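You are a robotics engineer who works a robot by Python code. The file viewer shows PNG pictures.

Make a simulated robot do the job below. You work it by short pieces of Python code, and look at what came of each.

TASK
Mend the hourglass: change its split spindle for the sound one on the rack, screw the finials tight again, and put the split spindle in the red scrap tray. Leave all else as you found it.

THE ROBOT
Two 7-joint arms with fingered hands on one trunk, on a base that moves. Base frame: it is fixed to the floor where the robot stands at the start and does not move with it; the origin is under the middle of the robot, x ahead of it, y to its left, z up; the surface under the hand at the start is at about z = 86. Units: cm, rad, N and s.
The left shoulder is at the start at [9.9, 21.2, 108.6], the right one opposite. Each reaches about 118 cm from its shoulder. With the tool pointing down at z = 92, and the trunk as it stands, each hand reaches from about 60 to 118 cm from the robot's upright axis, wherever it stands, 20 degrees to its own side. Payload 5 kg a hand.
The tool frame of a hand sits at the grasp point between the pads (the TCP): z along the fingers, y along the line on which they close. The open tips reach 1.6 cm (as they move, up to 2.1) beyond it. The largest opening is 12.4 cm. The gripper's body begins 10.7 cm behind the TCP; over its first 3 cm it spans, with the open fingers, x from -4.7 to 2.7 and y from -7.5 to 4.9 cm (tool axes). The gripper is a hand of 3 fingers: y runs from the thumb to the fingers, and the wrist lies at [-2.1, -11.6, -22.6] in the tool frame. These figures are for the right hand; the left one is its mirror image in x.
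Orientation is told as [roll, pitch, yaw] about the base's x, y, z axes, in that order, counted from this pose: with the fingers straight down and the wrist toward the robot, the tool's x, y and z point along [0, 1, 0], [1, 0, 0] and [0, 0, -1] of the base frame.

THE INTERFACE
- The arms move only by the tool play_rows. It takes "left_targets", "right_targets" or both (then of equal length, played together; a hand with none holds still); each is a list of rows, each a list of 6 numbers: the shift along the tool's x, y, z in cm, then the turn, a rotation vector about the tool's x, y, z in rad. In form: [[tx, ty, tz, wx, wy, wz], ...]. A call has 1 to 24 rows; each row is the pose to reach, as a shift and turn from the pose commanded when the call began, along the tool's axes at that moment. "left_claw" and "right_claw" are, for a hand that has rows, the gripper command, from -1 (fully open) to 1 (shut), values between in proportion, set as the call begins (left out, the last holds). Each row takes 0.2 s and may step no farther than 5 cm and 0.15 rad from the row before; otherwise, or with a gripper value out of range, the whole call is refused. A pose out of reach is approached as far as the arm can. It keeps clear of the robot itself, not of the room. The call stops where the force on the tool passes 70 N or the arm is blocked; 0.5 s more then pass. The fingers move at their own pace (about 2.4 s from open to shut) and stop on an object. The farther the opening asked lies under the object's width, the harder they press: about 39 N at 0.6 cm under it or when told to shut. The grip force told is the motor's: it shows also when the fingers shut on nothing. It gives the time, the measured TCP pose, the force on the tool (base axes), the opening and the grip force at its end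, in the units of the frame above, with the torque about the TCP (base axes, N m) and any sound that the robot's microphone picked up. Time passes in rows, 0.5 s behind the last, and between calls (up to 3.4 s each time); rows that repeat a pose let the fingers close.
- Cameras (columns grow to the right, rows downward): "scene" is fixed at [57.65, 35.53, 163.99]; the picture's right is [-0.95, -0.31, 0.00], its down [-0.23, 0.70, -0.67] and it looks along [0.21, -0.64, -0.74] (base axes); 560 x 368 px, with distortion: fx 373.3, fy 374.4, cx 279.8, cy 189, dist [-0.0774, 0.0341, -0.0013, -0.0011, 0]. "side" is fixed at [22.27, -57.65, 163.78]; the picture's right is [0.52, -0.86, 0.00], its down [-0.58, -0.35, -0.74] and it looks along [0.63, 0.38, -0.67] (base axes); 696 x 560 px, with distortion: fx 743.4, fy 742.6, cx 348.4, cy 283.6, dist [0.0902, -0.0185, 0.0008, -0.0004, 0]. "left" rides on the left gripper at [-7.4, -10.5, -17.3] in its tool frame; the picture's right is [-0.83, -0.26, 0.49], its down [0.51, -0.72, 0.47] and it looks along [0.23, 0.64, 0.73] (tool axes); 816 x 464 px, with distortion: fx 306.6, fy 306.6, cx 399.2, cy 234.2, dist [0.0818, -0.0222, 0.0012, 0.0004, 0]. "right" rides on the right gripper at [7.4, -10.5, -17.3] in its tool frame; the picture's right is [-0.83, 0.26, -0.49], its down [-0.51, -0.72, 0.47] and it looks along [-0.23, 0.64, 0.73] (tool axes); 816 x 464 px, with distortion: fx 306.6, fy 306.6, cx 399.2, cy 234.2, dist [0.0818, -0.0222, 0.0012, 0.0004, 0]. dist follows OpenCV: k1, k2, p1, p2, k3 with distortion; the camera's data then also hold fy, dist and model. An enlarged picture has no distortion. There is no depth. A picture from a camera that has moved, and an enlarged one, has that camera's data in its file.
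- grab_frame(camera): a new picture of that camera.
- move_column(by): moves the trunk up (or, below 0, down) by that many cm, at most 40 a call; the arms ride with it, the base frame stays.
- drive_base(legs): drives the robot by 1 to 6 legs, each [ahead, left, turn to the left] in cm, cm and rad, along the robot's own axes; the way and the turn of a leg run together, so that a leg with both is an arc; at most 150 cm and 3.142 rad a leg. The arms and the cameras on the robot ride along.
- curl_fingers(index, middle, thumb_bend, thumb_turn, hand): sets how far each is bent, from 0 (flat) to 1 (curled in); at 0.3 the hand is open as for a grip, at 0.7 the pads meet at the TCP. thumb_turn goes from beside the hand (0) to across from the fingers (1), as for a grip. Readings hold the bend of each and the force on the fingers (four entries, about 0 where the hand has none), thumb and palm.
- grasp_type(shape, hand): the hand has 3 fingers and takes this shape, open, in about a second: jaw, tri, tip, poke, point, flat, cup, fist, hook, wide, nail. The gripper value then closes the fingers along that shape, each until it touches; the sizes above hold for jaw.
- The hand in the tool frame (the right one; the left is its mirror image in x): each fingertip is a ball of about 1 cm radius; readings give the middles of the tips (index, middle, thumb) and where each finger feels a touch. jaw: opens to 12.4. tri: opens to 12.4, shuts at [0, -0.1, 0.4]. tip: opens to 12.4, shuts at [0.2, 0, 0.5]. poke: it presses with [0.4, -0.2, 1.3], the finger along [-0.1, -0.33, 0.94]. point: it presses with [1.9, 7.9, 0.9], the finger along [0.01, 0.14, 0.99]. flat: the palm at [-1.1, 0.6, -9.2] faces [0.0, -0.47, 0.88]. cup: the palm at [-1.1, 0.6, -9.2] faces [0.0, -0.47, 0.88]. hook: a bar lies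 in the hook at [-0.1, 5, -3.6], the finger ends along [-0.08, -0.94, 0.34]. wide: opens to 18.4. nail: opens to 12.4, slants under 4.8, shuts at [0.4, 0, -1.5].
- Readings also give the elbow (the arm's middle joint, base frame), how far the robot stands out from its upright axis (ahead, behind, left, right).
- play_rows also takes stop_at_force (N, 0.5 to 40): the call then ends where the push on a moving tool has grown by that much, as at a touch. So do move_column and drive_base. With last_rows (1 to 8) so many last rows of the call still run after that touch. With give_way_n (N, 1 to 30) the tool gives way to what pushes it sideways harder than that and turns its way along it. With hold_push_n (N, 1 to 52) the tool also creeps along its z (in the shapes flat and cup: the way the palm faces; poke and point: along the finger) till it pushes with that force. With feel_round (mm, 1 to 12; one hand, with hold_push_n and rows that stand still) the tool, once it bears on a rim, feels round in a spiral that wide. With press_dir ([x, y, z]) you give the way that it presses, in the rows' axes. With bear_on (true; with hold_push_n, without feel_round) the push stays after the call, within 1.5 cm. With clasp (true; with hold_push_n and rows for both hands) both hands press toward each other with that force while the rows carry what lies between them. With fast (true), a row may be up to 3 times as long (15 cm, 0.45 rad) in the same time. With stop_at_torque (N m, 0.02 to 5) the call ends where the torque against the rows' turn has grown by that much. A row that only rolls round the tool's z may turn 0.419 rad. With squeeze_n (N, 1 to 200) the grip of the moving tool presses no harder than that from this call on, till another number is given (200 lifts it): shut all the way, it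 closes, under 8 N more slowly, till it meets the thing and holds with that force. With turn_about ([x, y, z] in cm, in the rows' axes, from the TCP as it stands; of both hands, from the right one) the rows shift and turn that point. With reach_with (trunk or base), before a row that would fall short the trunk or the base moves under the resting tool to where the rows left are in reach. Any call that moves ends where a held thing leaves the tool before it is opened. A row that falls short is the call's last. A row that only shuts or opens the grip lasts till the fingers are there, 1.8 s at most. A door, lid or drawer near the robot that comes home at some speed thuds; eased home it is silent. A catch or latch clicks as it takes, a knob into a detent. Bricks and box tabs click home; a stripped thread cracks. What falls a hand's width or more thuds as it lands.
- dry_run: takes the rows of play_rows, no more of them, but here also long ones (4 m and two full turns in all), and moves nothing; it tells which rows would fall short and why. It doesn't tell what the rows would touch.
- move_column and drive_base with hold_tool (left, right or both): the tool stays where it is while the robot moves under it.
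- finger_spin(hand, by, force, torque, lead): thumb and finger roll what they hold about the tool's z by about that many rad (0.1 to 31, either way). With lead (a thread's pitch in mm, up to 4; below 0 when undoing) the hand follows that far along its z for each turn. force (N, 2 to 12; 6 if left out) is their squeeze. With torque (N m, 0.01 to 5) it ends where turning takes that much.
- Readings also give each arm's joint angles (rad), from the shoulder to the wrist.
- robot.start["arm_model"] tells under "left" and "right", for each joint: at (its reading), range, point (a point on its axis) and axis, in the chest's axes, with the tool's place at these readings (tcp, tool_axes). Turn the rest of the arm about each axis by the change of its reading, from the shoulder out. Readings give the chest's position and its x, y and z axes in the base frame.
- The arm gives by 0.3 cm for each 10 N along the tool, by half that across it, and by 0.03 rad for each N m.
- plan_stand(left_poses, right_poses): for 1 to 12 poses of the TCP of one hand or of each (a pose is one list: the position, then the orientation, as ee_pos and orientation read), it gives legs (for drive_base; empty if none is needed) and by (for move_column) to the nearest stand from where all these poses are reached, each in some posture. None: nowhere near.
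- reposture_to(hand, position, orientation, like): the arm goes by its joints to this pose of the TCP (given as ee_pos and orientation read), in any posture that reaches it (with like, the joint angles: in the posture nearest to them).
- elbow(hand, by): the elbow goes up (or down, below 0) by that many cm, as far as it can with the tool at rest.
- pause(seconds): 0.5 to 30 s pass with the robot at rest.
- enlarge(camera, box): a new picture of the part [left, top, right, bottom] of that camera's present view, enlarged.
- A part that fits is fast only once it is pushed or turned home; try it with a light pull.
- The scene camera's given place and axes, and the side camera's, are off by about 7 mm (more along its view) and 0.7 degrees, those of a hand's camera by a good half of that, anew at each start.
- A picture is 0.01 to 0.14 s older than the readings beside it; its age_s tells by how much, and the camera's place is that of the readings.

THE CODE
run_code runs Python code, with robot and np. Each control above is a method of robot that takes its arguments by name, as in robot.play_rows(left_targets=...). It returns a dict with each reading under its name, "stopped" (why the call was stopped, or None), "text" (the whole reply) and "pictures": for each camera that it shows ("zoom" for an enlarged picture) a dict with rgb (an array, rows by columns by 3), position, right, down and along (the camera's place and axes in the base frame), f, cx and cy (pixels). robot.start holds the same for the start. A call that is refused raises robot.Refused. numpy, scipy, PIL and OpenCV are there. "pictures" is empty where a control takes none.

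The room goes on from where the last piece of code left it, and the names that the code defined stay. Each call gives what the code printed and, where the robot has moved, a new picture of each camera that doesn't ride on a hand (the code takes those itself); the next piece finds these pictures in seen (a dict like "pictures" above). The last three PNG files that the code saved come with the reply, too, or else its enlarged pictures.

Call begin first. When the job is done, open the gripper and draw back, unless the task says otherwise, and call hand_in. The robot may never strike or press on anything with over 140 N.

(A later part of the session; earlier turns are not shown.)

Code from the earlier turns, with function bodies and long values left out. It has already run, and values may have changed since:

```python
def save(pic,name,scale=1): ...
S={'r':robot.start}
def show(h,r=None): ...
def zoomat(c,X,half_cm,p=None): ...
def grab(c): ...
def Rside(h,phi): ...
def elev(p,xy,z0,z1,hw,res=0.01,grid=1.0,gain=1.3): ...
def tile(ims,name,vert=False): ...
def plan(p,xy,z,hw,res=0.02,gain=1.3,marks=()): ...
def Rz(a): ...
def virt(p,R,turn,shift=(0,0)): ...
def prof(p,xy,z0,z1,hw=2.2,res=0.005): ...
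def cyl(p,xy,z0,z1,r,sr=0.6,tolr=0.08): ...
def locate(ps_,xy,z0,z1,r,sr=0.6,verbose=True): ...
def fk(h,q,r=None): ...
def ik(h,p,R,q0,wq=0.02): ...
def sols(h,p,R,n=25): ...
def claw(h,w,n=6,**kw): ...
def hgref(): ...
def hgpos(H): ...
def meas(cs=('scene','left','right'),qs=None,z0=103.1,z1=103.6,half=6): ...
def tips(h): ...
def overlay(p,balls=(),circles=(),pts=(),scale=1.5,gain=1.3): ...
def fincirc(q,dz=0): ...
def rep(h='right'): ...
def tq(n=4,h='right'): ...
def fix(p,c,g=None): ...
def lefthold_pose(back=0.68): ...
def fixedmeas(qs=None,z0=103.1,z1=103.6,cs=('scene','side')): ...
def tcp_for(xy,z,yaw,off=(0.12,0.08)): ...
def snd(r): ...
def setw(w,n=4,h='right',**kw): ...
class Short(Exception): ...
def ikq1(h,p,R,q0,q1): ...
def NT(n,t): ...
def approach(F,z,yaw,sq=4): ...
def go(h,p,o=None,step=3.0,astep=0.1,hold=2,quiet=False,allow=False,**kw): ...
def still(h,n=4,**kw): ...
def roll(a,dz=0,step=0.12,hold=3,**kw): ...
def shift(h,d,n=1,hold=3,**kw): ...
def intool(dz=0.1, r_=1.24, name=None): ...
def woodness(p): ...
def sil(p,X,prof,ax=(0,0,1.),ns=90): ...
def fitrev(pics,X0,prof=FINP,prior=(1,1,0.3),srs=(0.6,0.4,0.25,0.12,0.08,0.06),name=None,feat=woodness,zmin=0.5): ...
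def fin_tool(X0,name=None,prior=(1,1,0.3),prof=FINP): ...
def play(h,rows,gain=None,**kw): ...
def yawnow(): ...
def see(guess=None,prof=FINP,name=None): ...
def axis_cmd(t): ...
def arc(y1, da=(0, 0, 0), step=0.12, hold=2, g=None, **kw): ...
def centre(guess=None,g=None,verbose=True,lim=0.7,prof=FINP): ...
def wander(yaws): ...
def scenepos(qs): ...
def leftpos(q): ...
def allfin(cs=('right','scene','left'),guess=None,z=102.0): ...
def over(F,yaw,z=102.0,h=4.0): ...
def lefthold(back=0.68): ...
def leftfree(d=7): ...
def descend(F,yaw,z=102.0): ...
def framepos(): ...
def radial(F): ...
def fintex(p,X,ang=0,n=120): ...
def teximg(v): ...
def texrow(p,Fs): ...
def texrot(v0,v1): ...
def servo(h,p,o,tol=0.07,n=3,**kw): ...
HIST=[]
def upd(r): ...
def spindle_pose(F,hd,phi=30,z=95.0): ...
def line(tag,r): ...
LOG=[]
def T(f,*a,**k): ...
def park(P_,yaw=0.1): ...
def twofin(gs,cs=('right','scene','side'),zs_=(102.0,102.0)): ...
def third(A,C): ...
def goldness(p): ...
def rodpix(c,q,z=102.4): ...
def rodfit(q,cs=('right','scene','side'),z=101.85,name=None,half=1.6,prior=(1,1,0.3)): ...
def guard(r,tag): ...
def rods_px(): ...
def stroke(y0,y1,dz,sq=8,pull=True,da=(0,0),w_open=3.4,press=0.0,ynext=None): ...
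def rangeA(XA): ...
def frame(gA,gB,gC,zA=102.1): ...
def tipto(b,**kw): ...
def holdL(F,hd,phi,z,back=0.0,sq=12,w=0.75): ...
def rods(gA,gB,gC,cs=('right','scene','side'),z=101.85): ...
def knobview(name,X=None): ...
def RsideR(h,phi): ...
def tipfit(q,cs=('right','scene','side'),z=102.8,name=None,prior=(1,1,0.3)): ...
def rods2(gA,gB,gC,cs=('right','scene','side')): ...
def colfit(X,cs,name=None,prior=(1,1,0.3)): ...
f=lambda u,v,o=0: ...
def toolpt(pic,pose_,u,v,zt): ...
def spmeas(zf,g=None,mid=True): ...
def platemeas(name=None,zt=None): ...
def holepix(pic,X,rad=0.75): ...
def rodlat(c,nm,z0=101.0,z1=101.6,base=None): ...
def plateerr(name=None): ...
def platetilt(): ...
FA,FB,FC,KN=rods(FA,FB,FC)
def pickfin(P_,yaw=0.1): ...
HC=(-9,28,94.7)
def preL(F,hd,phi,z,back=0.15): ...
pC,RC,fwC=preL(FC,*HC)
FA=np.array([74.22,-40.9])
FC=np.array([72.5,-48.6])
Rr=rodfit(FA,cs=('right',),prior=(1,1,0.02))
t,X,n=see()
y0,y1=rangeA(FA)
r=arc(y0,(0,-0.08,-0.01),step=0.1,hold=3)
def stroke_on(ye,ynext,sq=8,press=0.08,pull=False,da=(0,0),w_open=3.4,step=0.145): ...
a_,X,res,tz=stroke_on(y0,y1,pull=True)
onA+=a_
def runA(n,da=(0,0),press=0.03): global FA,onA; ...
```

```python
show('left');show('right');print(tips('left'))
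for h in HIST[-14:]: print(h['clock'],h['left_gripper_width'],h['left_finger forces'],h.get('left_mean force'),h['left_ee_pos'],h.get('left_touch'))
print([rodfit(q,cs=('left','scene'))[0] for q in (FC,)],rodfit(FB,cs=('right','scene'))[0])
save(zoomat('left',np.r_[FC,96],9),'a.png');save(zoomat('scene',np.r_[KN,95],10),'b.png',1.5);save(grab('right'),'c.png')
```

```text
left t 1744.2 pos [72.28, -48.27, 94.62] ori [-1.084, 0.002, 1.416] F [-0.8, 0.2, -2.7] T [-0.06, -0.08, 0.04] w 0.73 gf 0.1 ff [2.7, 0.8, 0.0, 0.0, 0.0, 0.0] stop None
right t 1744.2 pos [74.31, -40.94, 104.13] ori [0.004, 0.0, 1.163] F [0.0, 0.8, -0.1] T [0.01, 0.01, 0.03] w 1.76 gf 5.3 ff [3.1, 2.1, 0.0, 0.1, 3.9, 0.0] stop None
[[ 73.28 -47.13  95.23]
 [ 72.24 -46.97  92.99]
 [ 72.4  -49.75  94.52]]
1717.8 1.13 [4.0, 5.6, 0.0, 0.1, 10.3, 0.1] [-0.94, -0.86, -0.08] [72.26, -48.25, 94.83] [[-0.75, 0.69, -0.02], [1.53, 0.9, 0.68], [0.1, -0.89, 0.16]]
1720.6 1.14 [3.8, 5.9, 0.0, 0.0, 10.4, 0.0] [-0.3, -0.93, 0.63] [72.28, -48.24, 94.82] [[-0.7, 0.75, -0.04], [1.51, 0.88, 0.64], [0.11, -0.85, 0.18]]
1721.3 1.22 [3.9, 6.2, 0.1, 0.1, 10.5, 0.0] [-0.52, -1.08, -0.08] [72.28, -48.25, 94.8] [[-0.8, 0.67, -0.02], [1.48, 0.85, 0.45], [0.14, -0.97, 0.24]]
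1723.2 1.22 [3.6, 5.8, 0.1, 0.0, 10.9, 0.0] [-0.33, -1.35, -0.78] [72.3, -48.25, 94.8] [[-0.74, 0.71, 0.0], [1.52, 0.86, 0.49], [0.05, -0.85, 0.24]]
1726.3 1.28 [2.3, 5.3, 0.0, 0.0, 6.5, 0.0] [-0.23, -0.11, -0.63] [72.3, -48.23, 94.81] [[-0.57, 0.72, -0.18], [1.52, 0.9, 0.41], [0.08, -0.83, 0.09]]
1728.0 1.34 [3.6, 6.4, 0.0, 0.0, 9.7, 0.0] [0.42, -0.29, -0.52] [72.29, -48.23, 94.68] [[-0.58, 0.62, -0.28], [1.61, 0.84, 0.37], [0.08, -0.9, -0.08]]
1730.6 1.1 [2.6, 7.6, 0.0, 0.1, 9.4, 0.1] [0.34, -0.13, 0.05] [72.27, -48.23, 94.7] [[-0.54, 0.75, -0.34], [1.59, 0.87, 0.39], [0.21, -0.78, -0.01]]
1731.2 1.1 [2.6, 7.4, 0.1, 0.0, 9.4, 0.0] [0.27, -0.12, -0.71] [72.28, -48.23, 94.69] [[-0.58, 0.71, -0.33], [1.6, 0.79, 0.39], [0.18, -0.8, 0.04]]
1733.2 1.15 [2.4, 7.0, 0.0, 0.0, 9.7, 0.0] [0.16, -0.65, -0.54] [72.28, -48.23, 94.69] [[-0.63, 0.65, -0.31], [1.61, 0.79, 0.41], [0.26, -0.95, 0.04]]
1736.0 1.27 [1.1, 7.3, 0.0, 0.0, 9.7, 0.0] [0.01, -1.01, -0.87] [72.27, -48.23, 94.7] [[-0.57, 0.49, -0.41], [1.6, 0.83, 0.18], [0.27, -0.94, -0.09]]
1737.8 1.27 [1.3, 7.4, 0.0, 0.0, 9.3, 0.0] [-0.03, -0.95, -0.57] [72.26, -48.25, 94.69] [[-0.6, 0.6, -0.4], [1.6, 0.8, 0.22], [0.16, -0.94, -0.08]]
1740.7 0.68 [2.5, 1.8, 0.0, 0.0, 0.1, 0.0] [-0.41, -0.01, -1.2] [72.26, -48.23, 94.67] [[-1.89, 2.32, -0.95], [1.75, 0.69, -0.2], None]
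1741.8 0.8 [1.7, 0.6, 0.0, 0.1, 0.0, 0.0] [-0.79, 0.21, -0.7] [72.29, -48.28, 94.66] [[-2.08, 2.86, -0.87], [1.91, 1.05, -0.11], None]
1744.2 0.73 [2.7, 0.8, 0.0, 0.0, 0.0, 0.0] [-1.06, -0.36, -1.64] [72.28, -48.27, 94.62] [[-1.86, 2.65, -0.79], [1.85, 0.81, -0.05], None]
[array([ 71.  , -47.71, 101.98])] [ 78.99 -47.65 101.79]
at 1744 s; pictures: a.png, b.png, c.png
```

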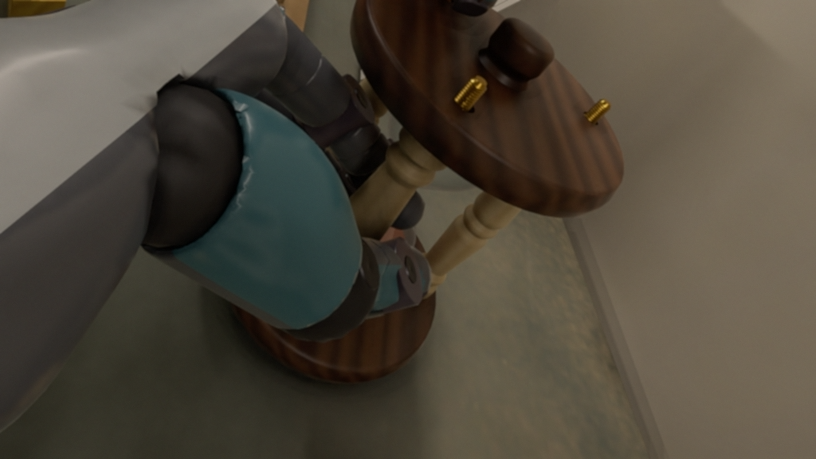

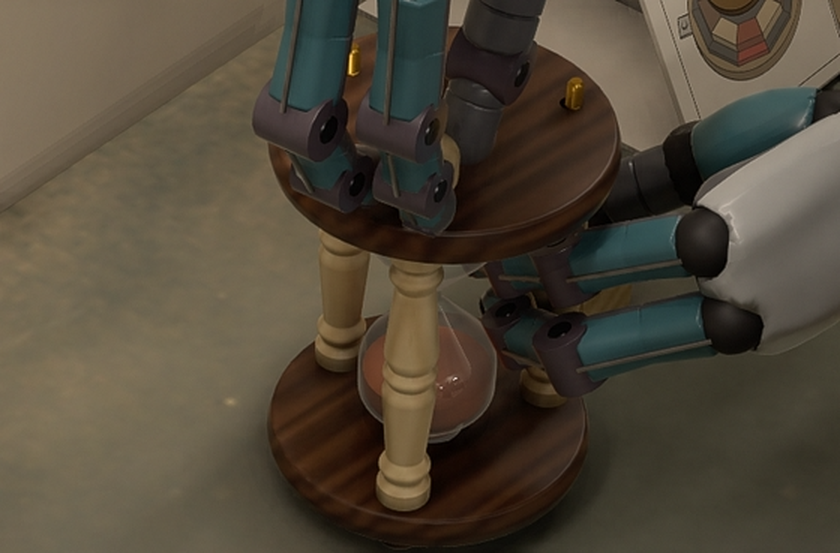

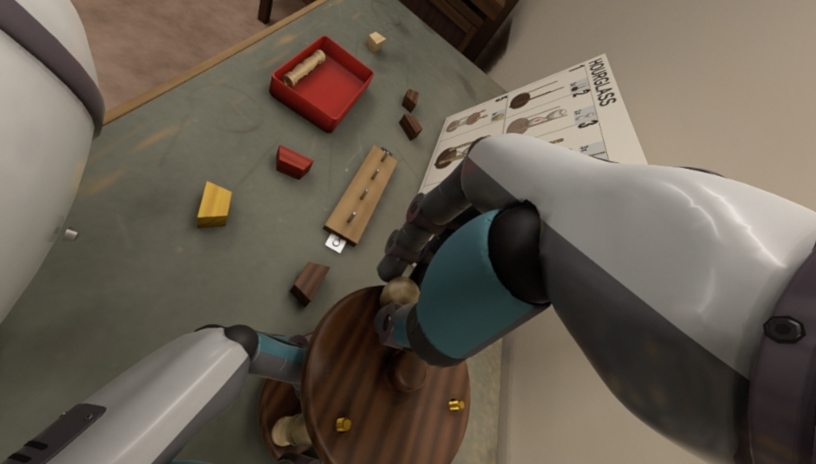

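```python
LHOLD=False
r=shift('left',-0.55*fwC+[0,-0.05,0],n=3,hold=3);print(r['left_finger forces'],r['left_mean force'],r['left_touch'])
r=shift('left',-0.6*fwC+[0,0.1,0],n=4,hold=3,left_claw=1-1.8/6.2);print(r['left_finger forces'],r['left_mean force'],r['left_touch'],r['left_gripper_width'])
r=shift('left',-0.7*fwC+[0,0.1,0],n=4,hold=3,left_claw=1-2.6/6.2);print(r['left_finger forces'],r['left_mean force'],r['left_touch'],r['left_gripper_width'])
line('open',setw(3.4,4))
show('left');print(see())
FC=np.array([71.0,-47.8]);FB=np.array([79.0,-47.6])
print([rodfit(q,cs=('left','scene'))[0] for q in (FC,FB)],[rodfit(q,cs=('right','scene'))[0] for q in (FC,FB)])
save(zoomat('left',np.r_[FC,96],9),'a.png');save(zoomat('scene',np.r_[KN,95],10),'b.png',1.5)
```

```text
[0.2, 2.4, 0.0, 0.0, 0.2, 0.2] [1.77, 1.28, -0.4] [None, [1.73, 0.79, 0.05], None]
Traceback (most recent call last):
  File "code145", line 3, in <module>
    r=shift('left',-0.6*fwC+[0,0.1,0],n=4,hold=3,left_claw=1-1.8/6.2);print(r['left_finger forces'],r['left_mean force'],r['left_touch'],r['left_gripper_width'])
                                                                                                                         ~^^^^^^^^^^^^^^
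KeyError: 'left_touch'
at 1747 s; pictures: scene, side
```

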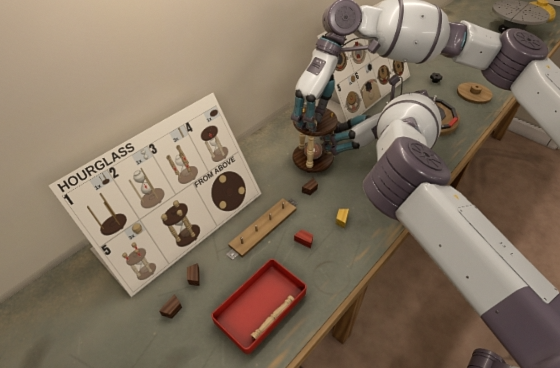

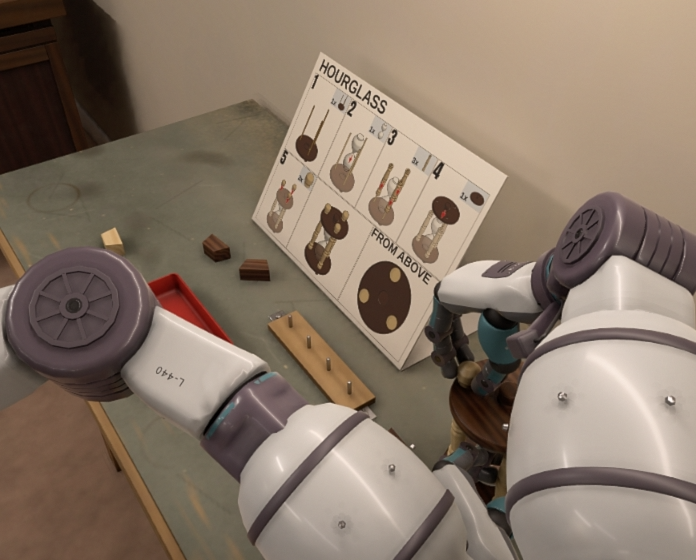

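```python
show('left')
r=shift('left',-0.7*fwC+[0,0.1,0],n=4,hold=3,left_claw=1-2.7/6.2);print(r['left_finger forces'],r['left_mean force'],r.get('left_touch'),r['left_gripper_width'])
line('open',setw(3.4,4))
show('left');print(see())
FC=np.array([71.0,-47.8]);FB=np.array([79.0,-47.6])
print([rodfit(q,cs=('left','scene'))[0] for q in (FC,FB)],[rodfit(q,cs=('right','scene'))[0] for q in (FC,FB)])
save(zoomat('left',np.r_[FC,96],9),'a.png');save(zoomat('scene',np.r_[KN,95],10),'b.png',1.5)
```

```text
left t 1747.1 pos [71.3, -48.05, 94.72] ori [-1.083, 0.003, 1.413] F [0.3, 0.4, 0.1] T [-0.03, 0.0, -0.02] w 1.78 gf 0.1 ff [0.0, 0.1, 0.0, 0.0, 0.1, 0.0] stop None
[0.0, 0.0, 0.0, 0.1, 0.0, 0.0] [0.27, 0.19, 0.45] None 2.56
open e [0.   0.03 0.02] z 104.13 yaw 1.163 mF [-0.18, 0.0, -0.16] Tz 0.01 w 3.34 ff [0.0, 0.0, 0.0] | L [-0.01, 0.02, 0.11] 2.56 
left t 1750.6 pos [70.47, -47.74, 94.58] ori [-1.083, 0.003, 1.413] F [-0.6, 0.4, -0.2] T [0.01, 0.02, -0.01] w 2.56 gf 0.1 ff [0.0, 0.0, 0.0, 0.1, 0.0, 0.0] stop None
(array([-0.21,  0.13,  1.86]), array([ 74.54, -40.91, 102.27]), 56)
[array([ 70.9 , -47.8 , 101.85]), array([ 78.85, -47.6 , 101.87])] [array([ 70.91, -47.89, 101.79]), array([ 78.88, -47.71, 101.72])]
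at 1751 s; pictures: scene, side, a.png, b.png
```

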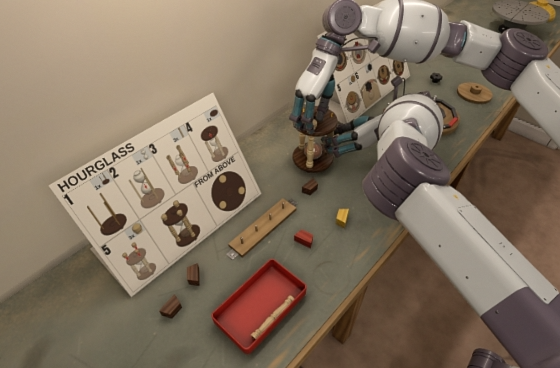

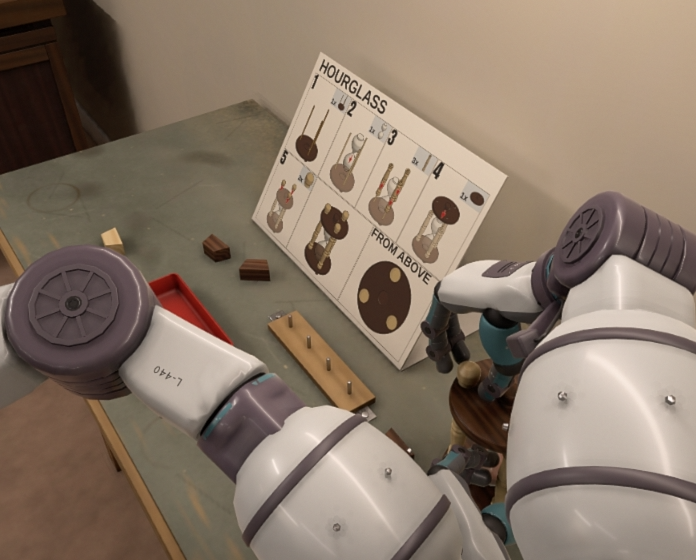

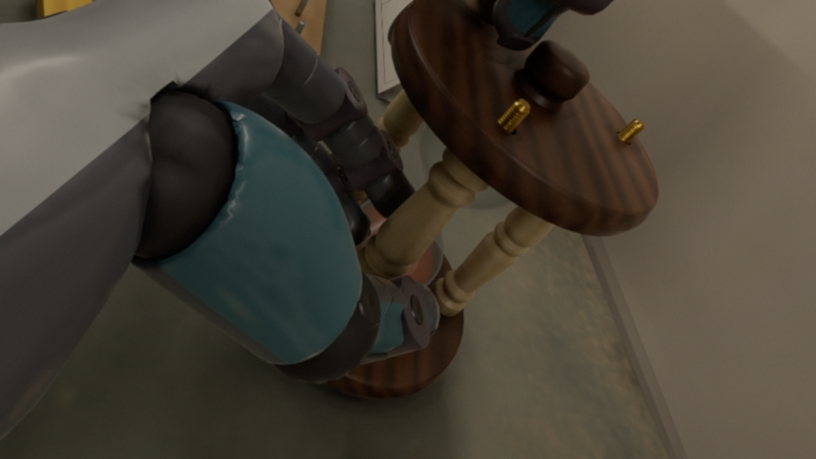

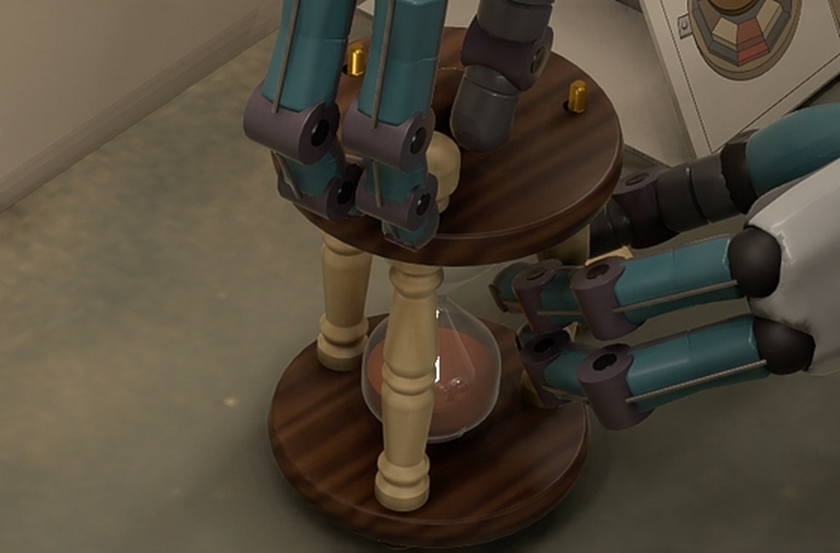

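```python
FA=np.array([74.54,-40.9]);FC=np.array([70.9,-47.8]);FB=np.array([78.86,-47.65])
centre();y0,y1=rangeA(FA);arc(y1)
def runA(n,da=(0,0),press=0.03,sq=8):
    global onA,FA,FC
    for k in range(n):
        t,X,m=see();FA=X[:2];y0,y1=rangeA(X)
        a_,X,res,tz=stroke_on(y0,y1,press=press,da=da,sq=sq);onA+=a_
        C_=rodfit(FC,cs=('left','scene'))[0];print('  on',round(onA,1),'C',C_,S['r']['left_finger forces']);mv=np.linalg.norm(C_[:2]-FC);FC=C_[:2]
        if abs(tz)>0.085 or mv>0.5: print('torque/move');break
runA(3)
save(zoomat('left',np.r_[FA,103.3],2.5),'b.png')
```

```text
seen [-0.21  0.12  1.86] [ 74.54 -40.91 102.27] 57
X [ 74.47 -40.82 102.19] F0 [-0.08, 0.16, -0.03] F1 [0.51, 1.21, 0.82] tz 0.04 L 2.55 [-0.01, -0.21, -0.29] 
  on 8.8 C [ 70.87 -47.52 101.84] [0.0, 0.1, 0.1, 0.1, 0.0, 0.1]
X [ 74.48 -40.62 102.05] F0 [0.53, 0.39, 0.31] F1 [0.2, 1.49, 1.1] tz -0.01 L 2.55 [-0.2, -0.33, -0.03] 
  on 10.2 C [ 70.88 -47.45 101.83] [0.0, 0.0, 0.1, 0.0, 0.0, 0.0]
X [ 74.48 -40.49 102.15] F0 [0.07, 0.6, -0.01] F1 [0.05, 0.01, -0.18] tz -0.01 L 2.55 [-0.11, 0.31, 0.03] 
  on 11.5 C [ 70.86 -47.34 101.81] [0.0, 0.1, 0.0, 0.0, 0.0, 0.0]
at 1784 s; pictures: scene, side, b.png
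```

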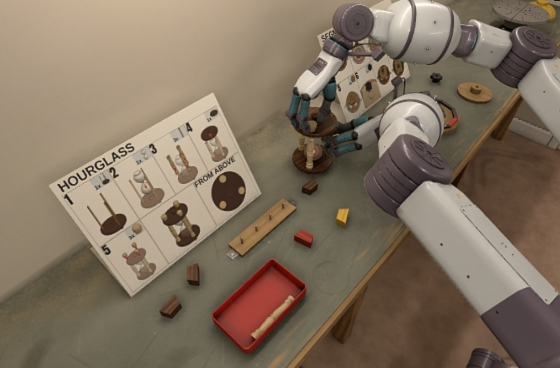

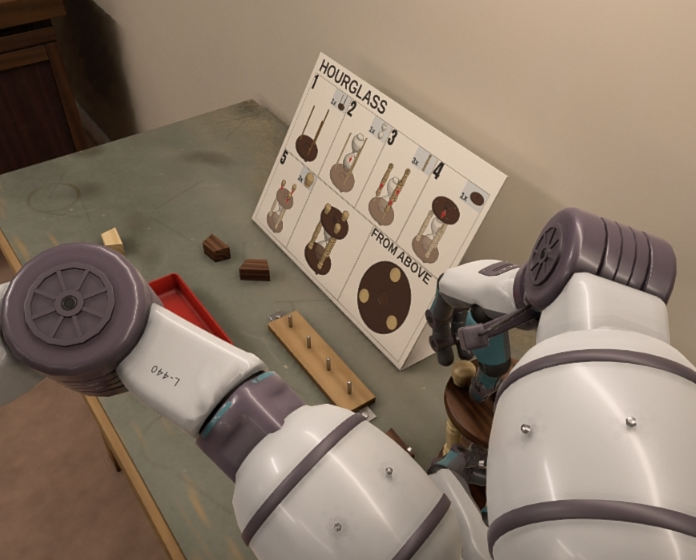

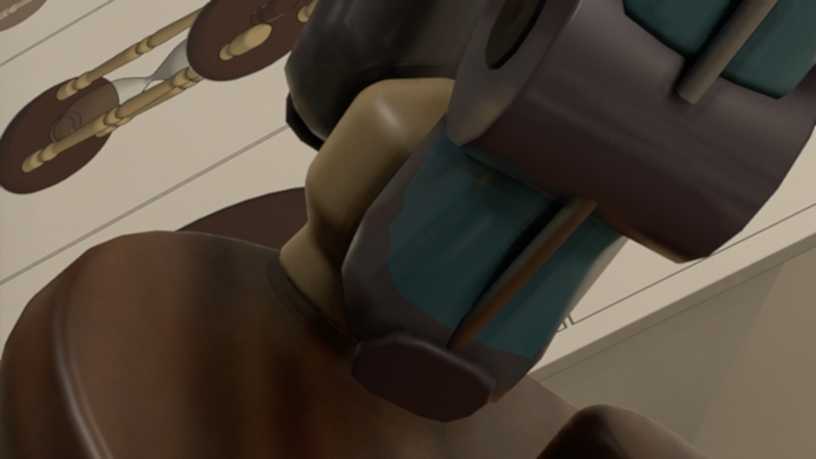

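```python
runA(8,da=(0.03,-0.15))
save(zoomat('left',np.r_[FA,103.3],2.5),'b.png')
```

```text
X [ 74.46 -40.29 102.16] F0 [0.19, 0.67, -0.07] F1 [-0.42, 0.49, 1.14] tz 0.06 L 2.74 [-0.22, 0.99, -0.11] 
  on 12.9 C [ 70.99 -47.18 101.83] [0.3, 0.0, 0.1, 0.1, 0.1, 0.0]
X [ 74.54 -40.28 102.12] F0 [0.29, 0.65, 0.11] F1 [0.14, 0.99, 0.88] tz 0.03 L 2.75 [-0.01, 0.03, 0.07] 
  on 14.3 C [ 71.01 -47.18 101.82] [0.5, 0.1, 0.1, 0.0, 0.0, 0.1]
X [ 74.94 -40.25 102.19] F0 [-0.19, 0.03, 0.04] F1 [-1.01, -1.63, -0.16] tz 0.04 L 2.78 [0.61, 1.89, -0.1] 
  on 15.7 C [ 71.11 -47.29 101.8 ] [0.3, 0.2, 0.0, 0.1, 0.0, 0.0]
X [ 74.89 -40.28 102.1 ] F0 [-0.1, 0.28, 0.02] F1 [1.22, 1.44, 1.34] tz 0.00 L 2.74 [0.07, -0.33, 0.04] 
  on 17.0 C [ 71.08 -47.21 101.83] [0.3, 0.1, 0.1, 0.1, 0.1, 0.1]
X [ 74.85 -40.4  102.12] F0 [0.63, 0.8, 0.32] F1 [0.04, 0.7, 0.57] tz -0.01 L 2.75 [-0.23, 0.2, -0.07] 
  on 18.4 C [ 71.06 -47.19 101.84] [0.3, 0.2, 0.0, 0.0, 0.1, 0.0]
X [ 74.67 -40.23 102.03] F0 [0.77, 0.82, 0.18] F1 [0.65, 0.43, 0.18] tz 0.04 L 2.62 [0.05, -0.03, -0.47] 
  on 19.7 C [ 71.01 -47.24 101.81] [0.2, 0.1, 0.0, 0.0, 0.0, 0.0]
X [ 74.63 -40.21 102.07] F0 [-0.39, -0.39, -0.1] F1 [0.42, 0.0, 0.08] tz 0.04 L 2.7 [-0.1, 0.63, 0.2] 
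  on 21.1 C [ 71.06 -47.17 101.83] [0.9, 0.3, 0.1, 0.0, 0.1, 0.1]
X [ 74.71 -40.31 102.15] F0 [0.63, 0.37, 0.08] F1 [-0.09, -0.23, -0.04] tz 0.02 L 2.72 [-0.12, 0.98, 0.3] 
  on 22.5 C [ 71.06 -47.19 101.81] [0.5, 0.2, 0.0, 0.0, 0.0, 0.0]
at 1865 s; pictures: scene, side, b.png
```

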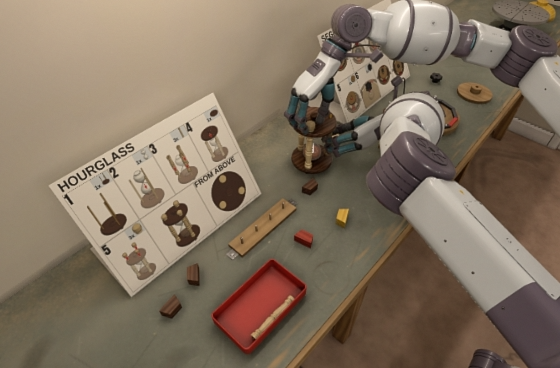

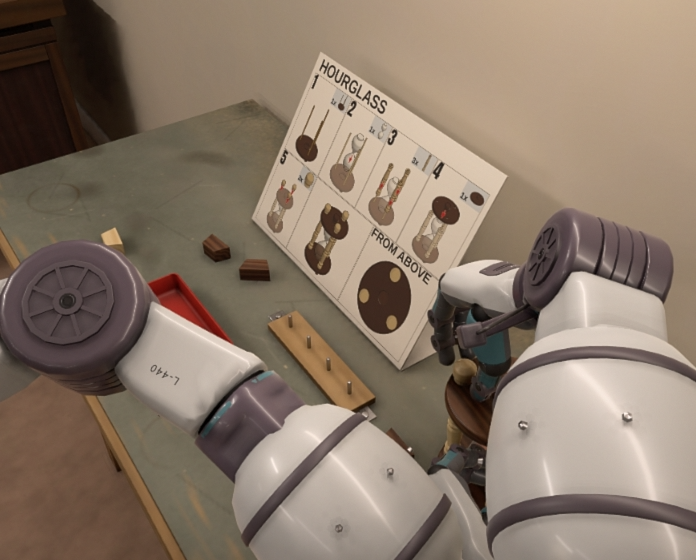

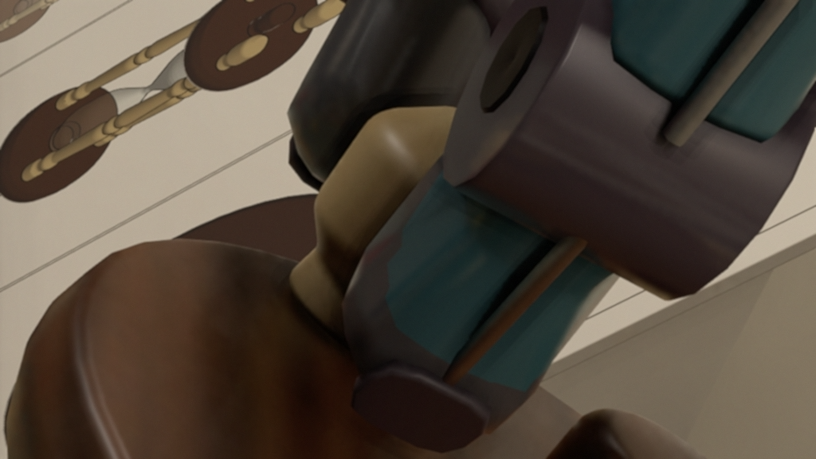

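```python
holdL(FC,*HC,back=0.28,sq=10);LHOLD=True;print(S['r'].get('left_touch'))
def tq(n=3):
    v=[S['r']['right_ft_torque'][2]]
    for i in range(n-1): v.append(still('right',1)['right_ft_torque'][2])
    return float(np.mean(v))
def sounds(r):
    return {k:v for k,v in r.items() if any(s_ in k for s_ in ('sound','hear','micro'))} or ''
def tighten(ye,ynext,sq=8,lim=0.14,dstep=0.34,w=1.0,press=0.03,watch=None):
    t,X=centre(verbose=False);ys=yawnow()
    r=setw(w,6,squeeze_n=sq);guard(r,'grip');ff=r['right_finger forces'];print('X',X,'grip',ff[0],ff[1],ff[4],r['right_mean force'],'t0 %.2f'%tq(2));T_=[]
    n=int(np.ceil(abs(ye-ys)/dstep))
    for i in range(n):
        y=ys+(ye-ys)*(i+1)/n;r=arc(y,(0,0,-0.005-(press if i==0 else 0)),step=0.085,hold=3);guard(r,'turn');ff=r['right_finger forces'];T=tq()
        print('  y %.2f (%.3f) T %.3f'%(y,r['right_orientation'][2],T),r['right_mean force'],[ff[0],ff[1],ff[4]],'L',r['left_mean force'],r['left_ft_torque'][2],r['left_gripper_width'],sounds(r),watch() if watch else '');T_.append(T)
        if T>lim: break
    setw(3.4,4);arc(ynext,(0,0,press),step=0.145);return ys-y,T_
t,X,m=see();y0,y1=rangeA(X)
for k in range(3):
    a_,T_=tighten(y0,y1);onA+=a_;print('on',onA)
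    if max(T_)>0.07: break
save(zoomat('left',np.r_[FA,103.3],2.5),'b.png')
```

```text
left servo err [-0.03  0.06  0.01] [-1.082, 0.002, 1.413] [0.08, 0.18, -0.15]
L 1.46 [2.6, 1.4, 0.0, 0.0, 3.3, 0.0] [0.23, 0.33, 0.55]
L 1.36 [5.9, 2.8, 0.0, 0.1, 7.7, 0.1] [0.59, 0.77, 0.39]
[[-0.8, 0.93, 0.43], [1.44, 0.88, 0.71], [0.02, -0.86, 0.41]]
X [ 74.88 -40.38 101.95] grip 4.9 3.1 6.5 [0.22, 0.73, 0.28] t0 0.01
  y 0.61 (0.604) T 0.040 [0.95, 0.62, -0.21] [5.0, 3.3, 6.6] L [0.27, -0.36, 3.75] 0.01 1.33  
  y 0.33 (0.328) T 0.010 [0.5, 0.28, 0.0] [5.5, 3.0, 6.8] L [-0.13, 0.11, 2.73] -0.01 1.34  
  y 0.05 (0.049) T 0.020 [0.34, -0.08, 0.17] [4.8, 3.1, 6.6] L [-0.38, 0.15, 2.46] -0.01 1.34  
  y -0.23 (-0.232) T -0.003 [-0.04, -0.55, -0.08] [4.8, 3.0, 6.7] L [0.03, 0.81, 2.65] -0.03 1.34  
  y -0.51 (-0.509) T 0.030 [-0.18, 0.36, 0.0] [5.1, 3.1, 6.9] L [-0.01, 0.15, 1.98] 0.02 1.33  
on 23.88165769782337
X [ 74.87 -40.34 102.12] grip 4.8 3.6 6.9 [0.42, 0.9, 0.34] t0 -0.03
  y 0.59 (0.586) T 0.033 [0.39, 0.76, 0.35] [4.5, 3.9, 6.8] L [-0.21, 0.35, 0.24] -0.01 1.52  
  y 0.31 (0.308) T 0.017 [0.56, 0.19, 0.44] [5.2, 3.3, 7.3] L [-0.13, 0.04, 0.4] 0.02 1.51  
  y 0.04 (0.037) T 0.030 [0.27, 0.71, 0.55] [5.1, 3.9, 7.2] L [0.01, 0.39, 0.21] 0.03 1.29  
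  y -0.23 (-0.239) T 0.013 [0.63, 0.46, 0.26] [5.2, 3.9, 7.3] L [-0.44, -0.32, 0.43] 0.0 1.41  
  y -0.51 (-0.512) T 0.020 [0.04, 0.62, 0.2] [5.0, 4.0, 7.3] L [-0.54, -0.09, -0.31] 0.03 1.44  
on 25.251657697823372
X [ 74.73 -40.53 102.09] grip 3.7 3.0 4.7 [0.44, 0.72, 0.06] t0 -0.01
  y 0.59 (0.590) T 0.027 [1.16, 1.68, 0.3] [4.4, 3.8, 5.2] L [-0.42, -0.92, 0.69] -0.02 1.28  
  y 0.31 (0.314) T 0.037 [-0.46, 0.2, 0.05] [3.7, 2.9, 6.3] L [-0.18, 0.3, 0.84] 0.01 1.28  
  y 0.04 (0.037) T 0.047 [-0.26, -0.12, 0.15] [4.0, 3.3, 6.1] L [-0.35, 0.12, 1.57] 0.01 1.28  
  y -0.23 (-0.237) T 0.060 [0.25, 0.36, 0.04] [4.6, 3.4, 6.1] L [-0.04, 0.4, 1.17] 0.02 1.28  
  y -0.51 (-0.511) T 0.077 [1.13, -0.06, 0.02] [5.7, 3.5, 6.4] L [-0.69, 0.25, 1.25] -0.01 1.28  
on 26.621657697823373
at 1928 s; pictures: scene, side, b.png
```

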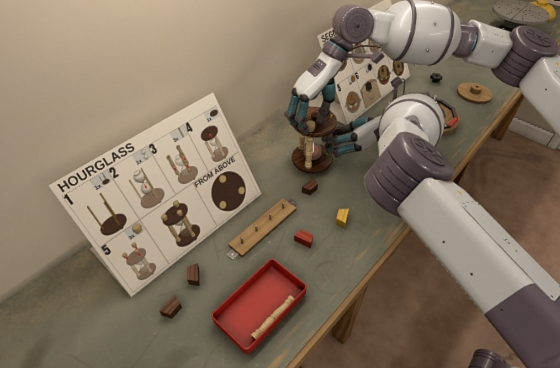

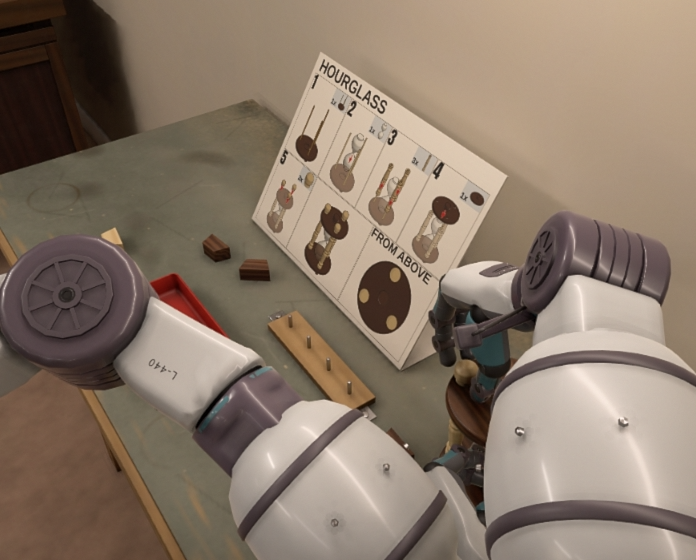

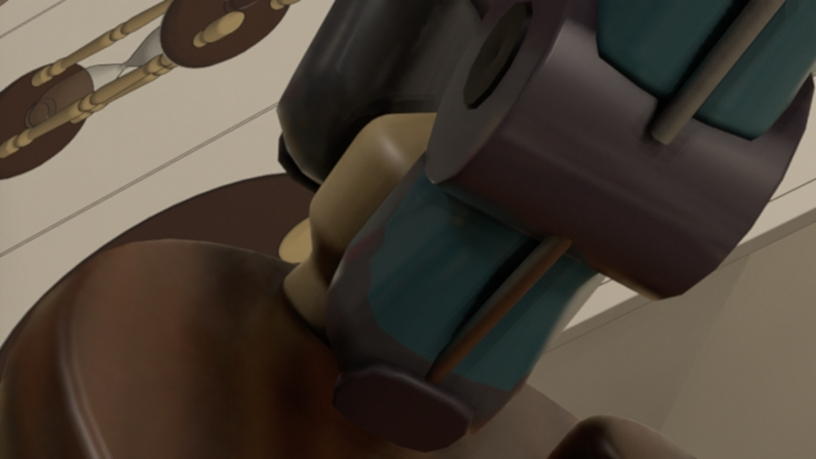

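```python
print(HIST[0]['clock'],len(HIST))
prev=None;cnt=0
for h in HIST:
    if h['clock']>1200: break
    ff=h['right_finger forces'];y=h['right_orientation'][2]
    if prev is not None and ff[4]>1.5 and prev['right_finger forces'][4]>1.5 and abs(y-prev['right_orientation'][2])>0.08:
        print(h['clock'],np.round(h['right_ee_pos'][:2],1).tolist(),'%.2f>%.2f'%(prev['right_orientation'][2],y),'Tz',h['right_ft_torque'][2],'th',ff[4],h.get('right_shape'))
    prev=h
```

```text
416.6 935
484.8 [81.8, -47.3] 0.17>0.47 Tz -0.03 th 7.1 tri
486.3 [81.7, -47.3] 0.47>0.78 Tz -0.02 th 7.5 tri
487.8 [81.8, -47.2] 0.78>1.09 Tz -0.04 th 7.3 tri
489.4 [81.8, -47.3] 1.09>1.40 Tz 0.0 th 6.9 tri
500.3 [81.8, -47.2] 0.17>1.40 Tz -0.01 th 6.4 tri
513.1 [81.7, -47.0] 0.17>1.40 Tz -0.05 th 7.5 tri
526.2 [81.8, -47.2] 0.17>1.40 Tz -0.03 th 4.9 tri
539.5 [81.9, -47.4] 0.16>1.40 Tz -0.05 th 4.5 tri
552.4 [81.7, -47.5] 0.17>1.40 Tz -0.02 th 3.8 tri
565.3 [81.6, -47.4] 0.17>1.40 Tz -0.02 th 6.0 tri
578.5 [81.7, -47.6] 0.17>1.40 Tz 0.04 th 4.6 tri
591.0 [81.6, -47.4] 0.17>1.40 Tz -0.05 th 6.6 tri
605.4 [81.5, -47.5] 0.17>1.40 Tz -0.04 th 6.4 tri
618.1 [81.3, -47.2] 0.17>1.40 Tz -0.02 th 6.7 tri
631.0 [81.5, -47.4] 0.17>1.40 Tz -0.01 th 4.9 tri
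643.8 [81.3, -47.4] 0.17>1.40 Tz -0.04 th 5.5 tri
658.5 [81.4, -47.6] 0.17>1.40 Tz -0.04 th 5.8 tri
671.0 [81.3, -47.5] 0.17>1.40 Tz -0.04 th 4.0 tri
685.2 [81.2, -47.8] 0.17>1.40 Tz -0.02 th 4.8 tri
698.2 [81.0, -47.5] 0.17>1.40 Tz -0.02 th 7.9 tri
712.0 [80.9, -47.6] 0.17>1.40 Tz -0.02 th 4.8 tri
726.5 [81.2, -47.7] 0.17>1.40 Tz -0.01 th 3.0 tri
740.1 [81.1, -47.8] 0.17>1.40 Tz -0.01 th 4.3 tri
750.1 [73.8, -54.0] 1.40>0.70 Tz -0.01 th 4.8 tri
752.1 [57.7, -56.0] 0.70>0.30 Tz 0.01 th 4.9 tri
754.3 [46.7, -46.6] 0.30>0.10 Tz -0.01 th 4.6 tri
792.4 [72.7, -47.2] -1.41>-0.55 Tz 0.02 th 12.0 tri
802.5 [72.9, -47.4] -1.70>-0.50 Tz -0.05 th 6.4 tri
811.7 [72.9, -47.1] -1.71>-0.50 Tz 0.01 th 9.0 tri
821.2 [72.9, -47.1] -1.70>-0.50 Tz 0.02 th 6.7 tri
830.8 [72.7, -47.3] -1.70>-0.50 Tz -0.03 th 7.1 tri
840.4 [72.6, -47.0] -1.70>-0.50 Tz -0.01 th 7.3 tri
849.9 [72.6, -47.0] -1.70>-0.50 Tz 0.0 th 6.1 tri
859.2 [72.8, -47.0] -1.70>-0.50 Tz -0.02 th 6.2 tri
868.7 [72.8, -47.2] -1.70>-0.50 Tz 0.02 th 6.0 tri
878.3 [72.7, -47.0] -1.70>-0.50 Tz -0.02 th 7.1 tri
887.7 [72.9, -47.1] -1.70>-0.51 Tz 0.0 th 6.3 tri
897.1 [72.7, -47.1] -1.70>-0.50 Tz -0.02 th 7.2 tri
906.5 [72.6, -47.2] -1.70>-0.50 Tz -0.03 th 6.3 tri
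915.9 [72.8, -47.2] -1.70>-0.50 Tz -0.01 th 6.5 tri
925.6 [72.8, -47.1] -1.70>-0.50 Tz 0.0 th 6.5 tri
935.2 [73.0, -47.0] -1.70>-0.50 Tz -0.05 th 6.0 tri
945.1 [72.8, -47.0] -1.70>-0.50 Tz -0.01 th 3.2 tri
954.3 [73.0, -46.9] -1.70>-0.50 Tz -0.02 th 5.9 tri
966.0 [72.9, -47.1] -1.70>-0.50 Tz -0.01 th 5.4 tri
977.4 [72.9, -47.2] -1.70>-0.51 Tz -0.01 th 4.5 tri
991.0 [73.1, -47.0] -1.69>-0.50 Tz -0.05 th 7.1 tri
1003.4 [72.9, -47.2] -1.70>-0.50 Tz 0.0 th 6.8 tri
1011.9 [67.9, -55.1] -0.50>0.10 Tz -0.01 th 6.3 tri
1013.5 [54.1, -53.5] 0.10>0.20 Tz 0.02 th 6.0 tri
1049.0 [77.2, -40.6] -0.55>0.82 Tz -0.05 th 4.3 tri
1059.6 [77.0, -40.2] -0.55>0.82 Tz -0.03 th 6.2 tri
1106.3 [76.4, -38.8] -0.44>0.96 Tz -0.01 th 6.4 tri
1116.3 [76.0, -38.8] -0.44>0.96 Tz -0.01 th 6.1 tri
1126.7 [76.1, -38.8] -0.44>0.96 Tz 0.0 th 5.9 tri
1136.7 [75.7, -38.5] -0.33>0.01 Tz -0.01 th 4.7 tri
1138.0 [75.5, -38.6] 0.01>0.34 Tz -0.03 th 4.8 tri
1139.3 [75.7, -38.7] 0.34>0.68 Tz 0.02 th 4.0 tri
1140.7 [75.7, -38.7] 0.68>1.02 Tz -0.03 th 4.0 tri
1150.9 [75.5, -38.5] -0.30>1.08 Tz -0.03 th 7.7 tri
1160.4 [75.0, -38.5] -0.30>1.08 Tz -0.03 th 5.2 tri
1170.0 [75.0, -38.3] -0.29>1.08 Tz 0.03 th 7.1 tri
1179.9 [74.6, -38.3] -0.30>1.07 Tz 0.0 th 5.0 tri
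at 1928 s; pictures: none, as the robot has not moved
```

```python
for h in HIST:
    c=h['clock']
    if 785<c<803 or 1040<c<1062 or 416<c<486:
        ff=h['right_finger forces']
        print(c,np.round(h['right_ee_pos'],1).tolist(),h['right_orientation'][2],'Tz',h['right_ft_torque'][2],[ff[0],ff[1],ff[4]],h.get('right_shape'),h.get('left_mean force'),h['stopped'] or '')
```

```text
416.6 [78.0, -46.0, 110.1] 0.002 Tz 0.0 [0.0, 0.1, 0.1] tip [-0.25, -0.2, 0.03] 
417.6 [77.9, -46.0, 109.9] 0.002 Tz -0.01 [0.0, 0.0, 0.0] tip [-0.2, -0.05, 0.24] 
418.7 [77.7, -45.9, 109.8] 0.002 Tz 0.02 [0.0, 0.1, 0.0] tip [-0.11, -0.11, 0.04] 
419.8 [77.8, -45.9, 109.7] 0.002 Tz -0.01 [0.0, 0.0, 0.0] tip [0.0, -0.13, -0.08] 
420.9 [77.9, -45.9, 109.5] 0.002 Tz -0.03 [0.0, 0.1, 0.1] tip [0.07, -0.08, 0.14] 
422.0 [77.8, -46.1, 109.4] 0.002 Tz 0.05 [0.0, 0.0, 0.0] tip [0.01, 0.0, 0.21] 
423.1 [77.8, -46.0, 109.1] 0.002 Tz -0.05 [0.0, 0.1, 0.0] tip [-0.26, 0.41, 0.14] 
424.2 [77.9, -46.0, 109.2] 0.002 Tz 0.0 [0.1, 0.0, 0.0] tip [-0.15, 0.09, 0.23] 
425.3 [77.9, -46.0, 109.1] 0.002 Tz 0.02 [0.1, 0.0, 0.0] tip [-0.03, -0.18, 0.05] 
426.4 [78.0, -46.0, 109.2] 0.002 Tz -0.02 [0.0, 0.1, 0.1] tip [-0.27, 0.05, 0.19] 
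427.5 [78.0, -46.1, 109.3] 0.002 Tz 0.03 [0.1, 0.0, 0.0] tip [0.18, -0.29, -0.32] 
428.6 [77.8, -46.0, 109.5] 0.002 Tz 0.04 [0.0, 0.0, 0.0] tip [0.0, 0.08, -0.16] 
429.7 [77.8, -46.0, 109.6] 0.002 Tz 0.0 [0.0, 0.1, 0.0] tip [-0.22, -0.15, 0.0] 
430.8 [77.8, -45.8, 109.8] 0.002 Tz 0.01 [0.0, 0.0, 0.0] tip [-0.03, -0.08, 0.4] 
431.9 [77.8, -45.9, 110.0] 0.002 Tz -0.03 [0.0, 0.0, 0.1] tip [-0.13, -0.32, 0.09] 
432.8 [77.8, -45.9, 109.9] 0.002 Tz 0.02 [0.0, 0.0, 0.0] tip [0.16, -0.22, 0.03] 
433.7 [77.8, -45.9, 109.9] 0.002 Tz -0.03 [0.0, 0.1, 0.1] tip [0.13, 0.18, -0.02] 
434.6 [77.8, -45.9, 109.9] 0.002 Tz 0.0 [0.1, 0.0, 0.1] tip [-0.07, 0.18, 0.09] 
435.5 [77.8, -45.9, 109.9] 0.002 Tz 0.0 [0.1, 0.0, 0.0] tip [-0.46, -0.36, 0.06] 
437.3 [71.9, -55.9, 113.9] 0.6 Tz -0.01 [0.1, 0.0, 0.0] tip [-0.37, 0.17, -0.09] 
438.2 [71.9, -55.9, 113.9] 0.6 Tz 0.0 [0.0, 0.0, 0.0] tri None 
441.2 [71.9, -55.9, 113.9] 0.6 Tz 0.0 [0.0, 0.0, 0.1] tri [-0.05, 0.07, -0.04] 
443.8 [71.9, -55.9, 113.9] 0.6 Tz 0.0 [0.1, 0.1, 0.0] tri [0.14, -0.03, 0.08] 
446.0 [71.9, -55.9, 113.9] 0.6 Tz 0.02 [0.0, 0.0, 0.1] tri [-0.18, -0.01, -0.12] 
448.0 [71.9, -55.9, 113.9] 0.6 Tz 0.0 [0.1, 0.0, 0.0] tri [0.19, 0.07, -0.09] 
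450.2 [71.9, -55.9, 113.9] 0.6 Tz 0.01 [0.0, 0.0, 0.0] tri [-0.05, -0.05, -0.04] 
452.2 [71.9, -55.9, 113.9] 0.6 Tz -0.01 [0.0, 0.1, 0.1] tri [0.15, -0.25, 0.06] 
455.8 [71.9, -55.9, 113.9] 0.6 Tz 0.02 [0.0, 0.0, 0.0] tri [-0.16, -0.03, -0.07] 
457.8 [71.9, -55.9, 113.9] 0.6 Tz -0.03 [0.0, 0.1, 0.0] tri [-0.23, -0.38, 0.2] 
459.3 [71.8, -55.9, 113.9] 0.6 Tz 0.02 [0.0, 0.0, 0.0] tri [0.3, -0.33, -0.11] 
460.4 [71.9, -55.9, 113.9] 0.6 Tz -0.01 [0.0, 0.0, 0.0] tri [-0.12, -0.01, -0.39] 
461.9 [71.9, -55.9, 113.9] 0.6 Tz -0.03 [0.0, 0.0, 0.0] tri [0.03, -0.17, -0.17] 
462.8 [71.9, -55.9, 113.9] 0.6 Tz -0.04 [0.0, 0.0, 0.1] tri [0.15, 0.09, -0.34] 
464.7 [71.9, -55.9, 113.9] 0.6 Tz 0.01 [0.0, 0.1, 0.1] tri [0.21, 0.21, -0.21] 
465.4 [71.9, -55.9, 113.9] 0.6 Tz 0.03 [0.0, 0.1, 0.1] tri [0.11, 0.11, 0.07] 
466.3 [71.9, -55.9, 113.9] 0.6 Tz -0.02 [0.0, 0.0, 0.0] tri [0.12, -0.24, -0.09] 
467.2 [71.9, -55.9, 113.9] 0.6 Tz -0.02 [0.0, 0.0, 0.0] tri [0.08, 0.17, -0.26] 
469.0 [71.9, -55.9, 113.9] 0.6 Tz -0.02 [0.0, 0.0, 0.0] tri [-0.08, -0.01, -0.02] 
471.4 [71.9, -56.0, 113.9] 0.6 Tz 0.01 [0.0, 0.0, 0.0] tri [-0.4, -0.07, -0.01] 
472.7 [71.9, -56.0, 113.8] 0.6 Tz -0.01 [0.0, 0.1, 0.0] tri [-0.16, -0.66, 0.07] 
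473.7 [71.9, -56.0, 113.8] 0.6 Tz 0.0 [0.0, 0.1, 0.0] tri [-0.01, -0.43, 0.22] 
475.6 [81.8, -47.4, 110.2] 0.168 Tz -0.01 [0.1, 0.0, 0.0] tri [-0.31, 0.0, -0.18] 
476.8 [81.5, -47.2, 106.2] 0.168 Tz 0.0 [0.0, 0.0, 0.0] tri [-0.86, -0.17, -0.25] 
477.5 [81.6, -47.3, 106.0] 0.168 Tz 0.0 [0.0, 0.0, 0.0] tri [-0.12, 0.01, -0.03] 
479.1 [81.6, -47.2, 103.5] 0.168 Tz -0.02 [0.1, 0.0, 0.0] tri [0.06, -0.05, 0.23] 
479.8 [81.6, -47.1, 103.8] 0.168 Tz 0.0 [0.0, 0.1, 0.0] tri [-0.35, -0.6, -0.2] 
482.4 [81.6, -47.1, 103.7] 0.168 Tz -0.05 [1.6, 1.0, 3.6] tri [0.34, -0.02, -0.06] 
483.3 [81.6, -47.1, 103.7] 0.17 Tz 0.0 [3.8, 3.1, 7.7] tri [0.53, -0.1, -0.15] 
484.8 [81.8, -47.3, 103.8] 0.472 Tz -0.03 [5.3, 3.5, 7.1] tri [0.71, -1.16, 0.14] 
785.7 [72.9, -47.1, 103.8] -1.656 Tz -0.05 [5.3, 6.0, 13.0] tri [-1.61, -0.87, -0.14] 
786.6 [72.9, -47.0, 103.8] -1.599 Tz -0.04 [5.0, 6.3, 13.0] tri [-1.69, -1.39, -0.69] 
787.5 [72.8, -47.0, 103.8] -1.551 Tz -0.04 [4.7, 6.7, 12.8] tri [-2.22, -1.56, -0.36] 
788.4 [72.8, -47.1, 103.8] -1.508 Tz -0.06 [4.6, 6.3, 12.9] tri [-2.04, -1.64, 0.34] 
789.3 [72.9, -47.0, 103.8] -1.452 Tz -0.08 [4.6, 6.4, 12.4] tri [-1.83, -1.53, -0.33] 
790.2 [72.9, -47.0, 103.8] -1.407 Tz -0.05 [4.6, 6.4, 12.2] tri [-2.7, -1.36, 0.69] 
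792.4 [72.7, -47.2, 103.8] -0.549 Tz 0.02 [6.4, 6.6, 12.0] tri [-2.16, -2.35, 0.92] 
794.3 [72.7, -47.2, 103.8] -0.549 Tz 0.02 [0.0, 0.0, 0.0] tri [-1.1, -1.06, -0.68] 
796.9 [72.7, -47.0, 104.0] -1.698 Tz 0.03 [0.1, 0.0, 0.0] tri [0.03, 0.01, -0.21] 
797.5 [72.8, -47.3, 103.7] -1.697 Tz -0.03 [0.1, 0.1, 0.1] tri [0.07, 0.03, -1.34] 
799.7 [72.8, -47.2, 103.7] -1.697 Tz 0.01 [3.2, 2.6, 7.9] tri [-0.62, -1.57, -0.17] 
802.5 [72.9, -47.4, 103.8] -0.501 Tz -0.05 [4.5, 3.1, 6.4] tri [-1.39, -1.53, -0.2] 
1040.2 [77.4, -40.4, 106.4] -0.548 Tz 0.01 [0.1, 0.1, 0.0] tri [0.4, 0.27, 1.23] 
1041.0 [77.0, -40.3, 106.2] -0.548 Tz 0.0 [0.1, 0.0, 0.0] tri [0.98, 0.19, 1.44] 
1042.5 [77.0, -40.4, 103.8] -0.548 Tz -0.03 [0.0, 0.1, 0.0] tri [0.94, 0.34, 1.15] 
1043.2 [77.1, -40.4, 103.9] -0.548 Tz 0.01 [0.0, 0.1, 0.1] tri [0.64, 0.01, 1.49] 
1043.9 [77.1, -40.3, 103.7] -0.548 Tz -0.01 [0.0, 0.0, 0.1] tri [1.01, 0.12, 1.0] 
1046.0 [77.1, -40.3, 103.6] -0.548 Tz -0.05 [2.4, 2.2, 4.3] tri [0.48, 0.17, 1.09] 
1049.0 [77.2, -40.6, 103.6] 0.822 Tz -0.05 [2.6, 2.6, 4.3] tri [0.28, 0.45, 0.36] 
1050.7 [77.2, -40.4, 103.8] 0.822 Tz 0.03 [0.0, 0.0, 0.1] tri [0.0, 0.92, -0.95] 
1053.4 [77.2, -40.2, 103.8] -0.552 Tz -0.01 [0.0, 0.0, 0.0] tri [-0.08, 0.95, -1.93] 
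1054.2 [76.8, -40.2, 103.9] -0.55 Tz 0.02 [0.0, 0.0, 0.1] tri [-0.05, 0.77, -2.13] 
1056.5 [76.9, -40.2, 103.8] -0.55 Tz 0.01 [4.4, 2.3, 5.2] tri [-0.55, 0.93, -2.75] 
1059.6 [77.0, -40.2, 104.0] 0.824 Tz -0.03 [9.0, 0.6, 6.2] tri [1.28, -1.9, 0.85]
at 1928 s; pictures: none, as the robot has not moved
```

```python
def tq(n=4):
    v=[S['r']['right_ft_torque'][2]]
    for i in range(n-1): v.append(still('right',1)['right_ft_torque'][2])
    return float(np.mean(v))
t,X,m=see();y0,y1=rangeA(X)
wC=lambda:rodfit(FC,cs=('left','scene'))[0][:2]
a_,T_=tighten(y0,0.3,sq=11,lim=0.118,dstep=0.24,w=0.9,watch=wC);onA+=a_;print('on',onA)
print(see())
tile([elev(zoomat(c,np.r_[FA,103.5],3),FA,101,106,2.0,res=0.01,grid=0.5) for c in ('left','scene')],'b.png')
```

```text
X [ 74.77 -40.36 101.86] grip 4.8 4.0 8.1 [0.59, 0.3, -0.07] t0 0.00
  y 0.64 (0.633) T 0.075 [1.62, 0.22, 1.72] [5.5, 5.3, 8.2] L [-0.32, -0.25, 0.18] -0.03 1.42  [ 70.89 -47.14]
  y 0.41 (0.408) T 0.088 [2.81, 2.47, 1.99] [5.3, 6.9, 6.5] L [-1.36, -1.58, 0.28] -0.01 1.41  [ 70.88 -47.25]
  y 0.18 (0.184) T 0.133 [2.63, 2.08, 1.45] [5.3, 7.6, 7.0] L [-1.89, -1.35, -0.13] -0.03 1.41  [ 70.77 -47.25]
on 27.299775859295185
(array([-0.39,  0.38,  1.85]), array([ 74.88, -40.64, 101.95]), 66)
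at 1941 s; pictures: scene, side, b.png
```

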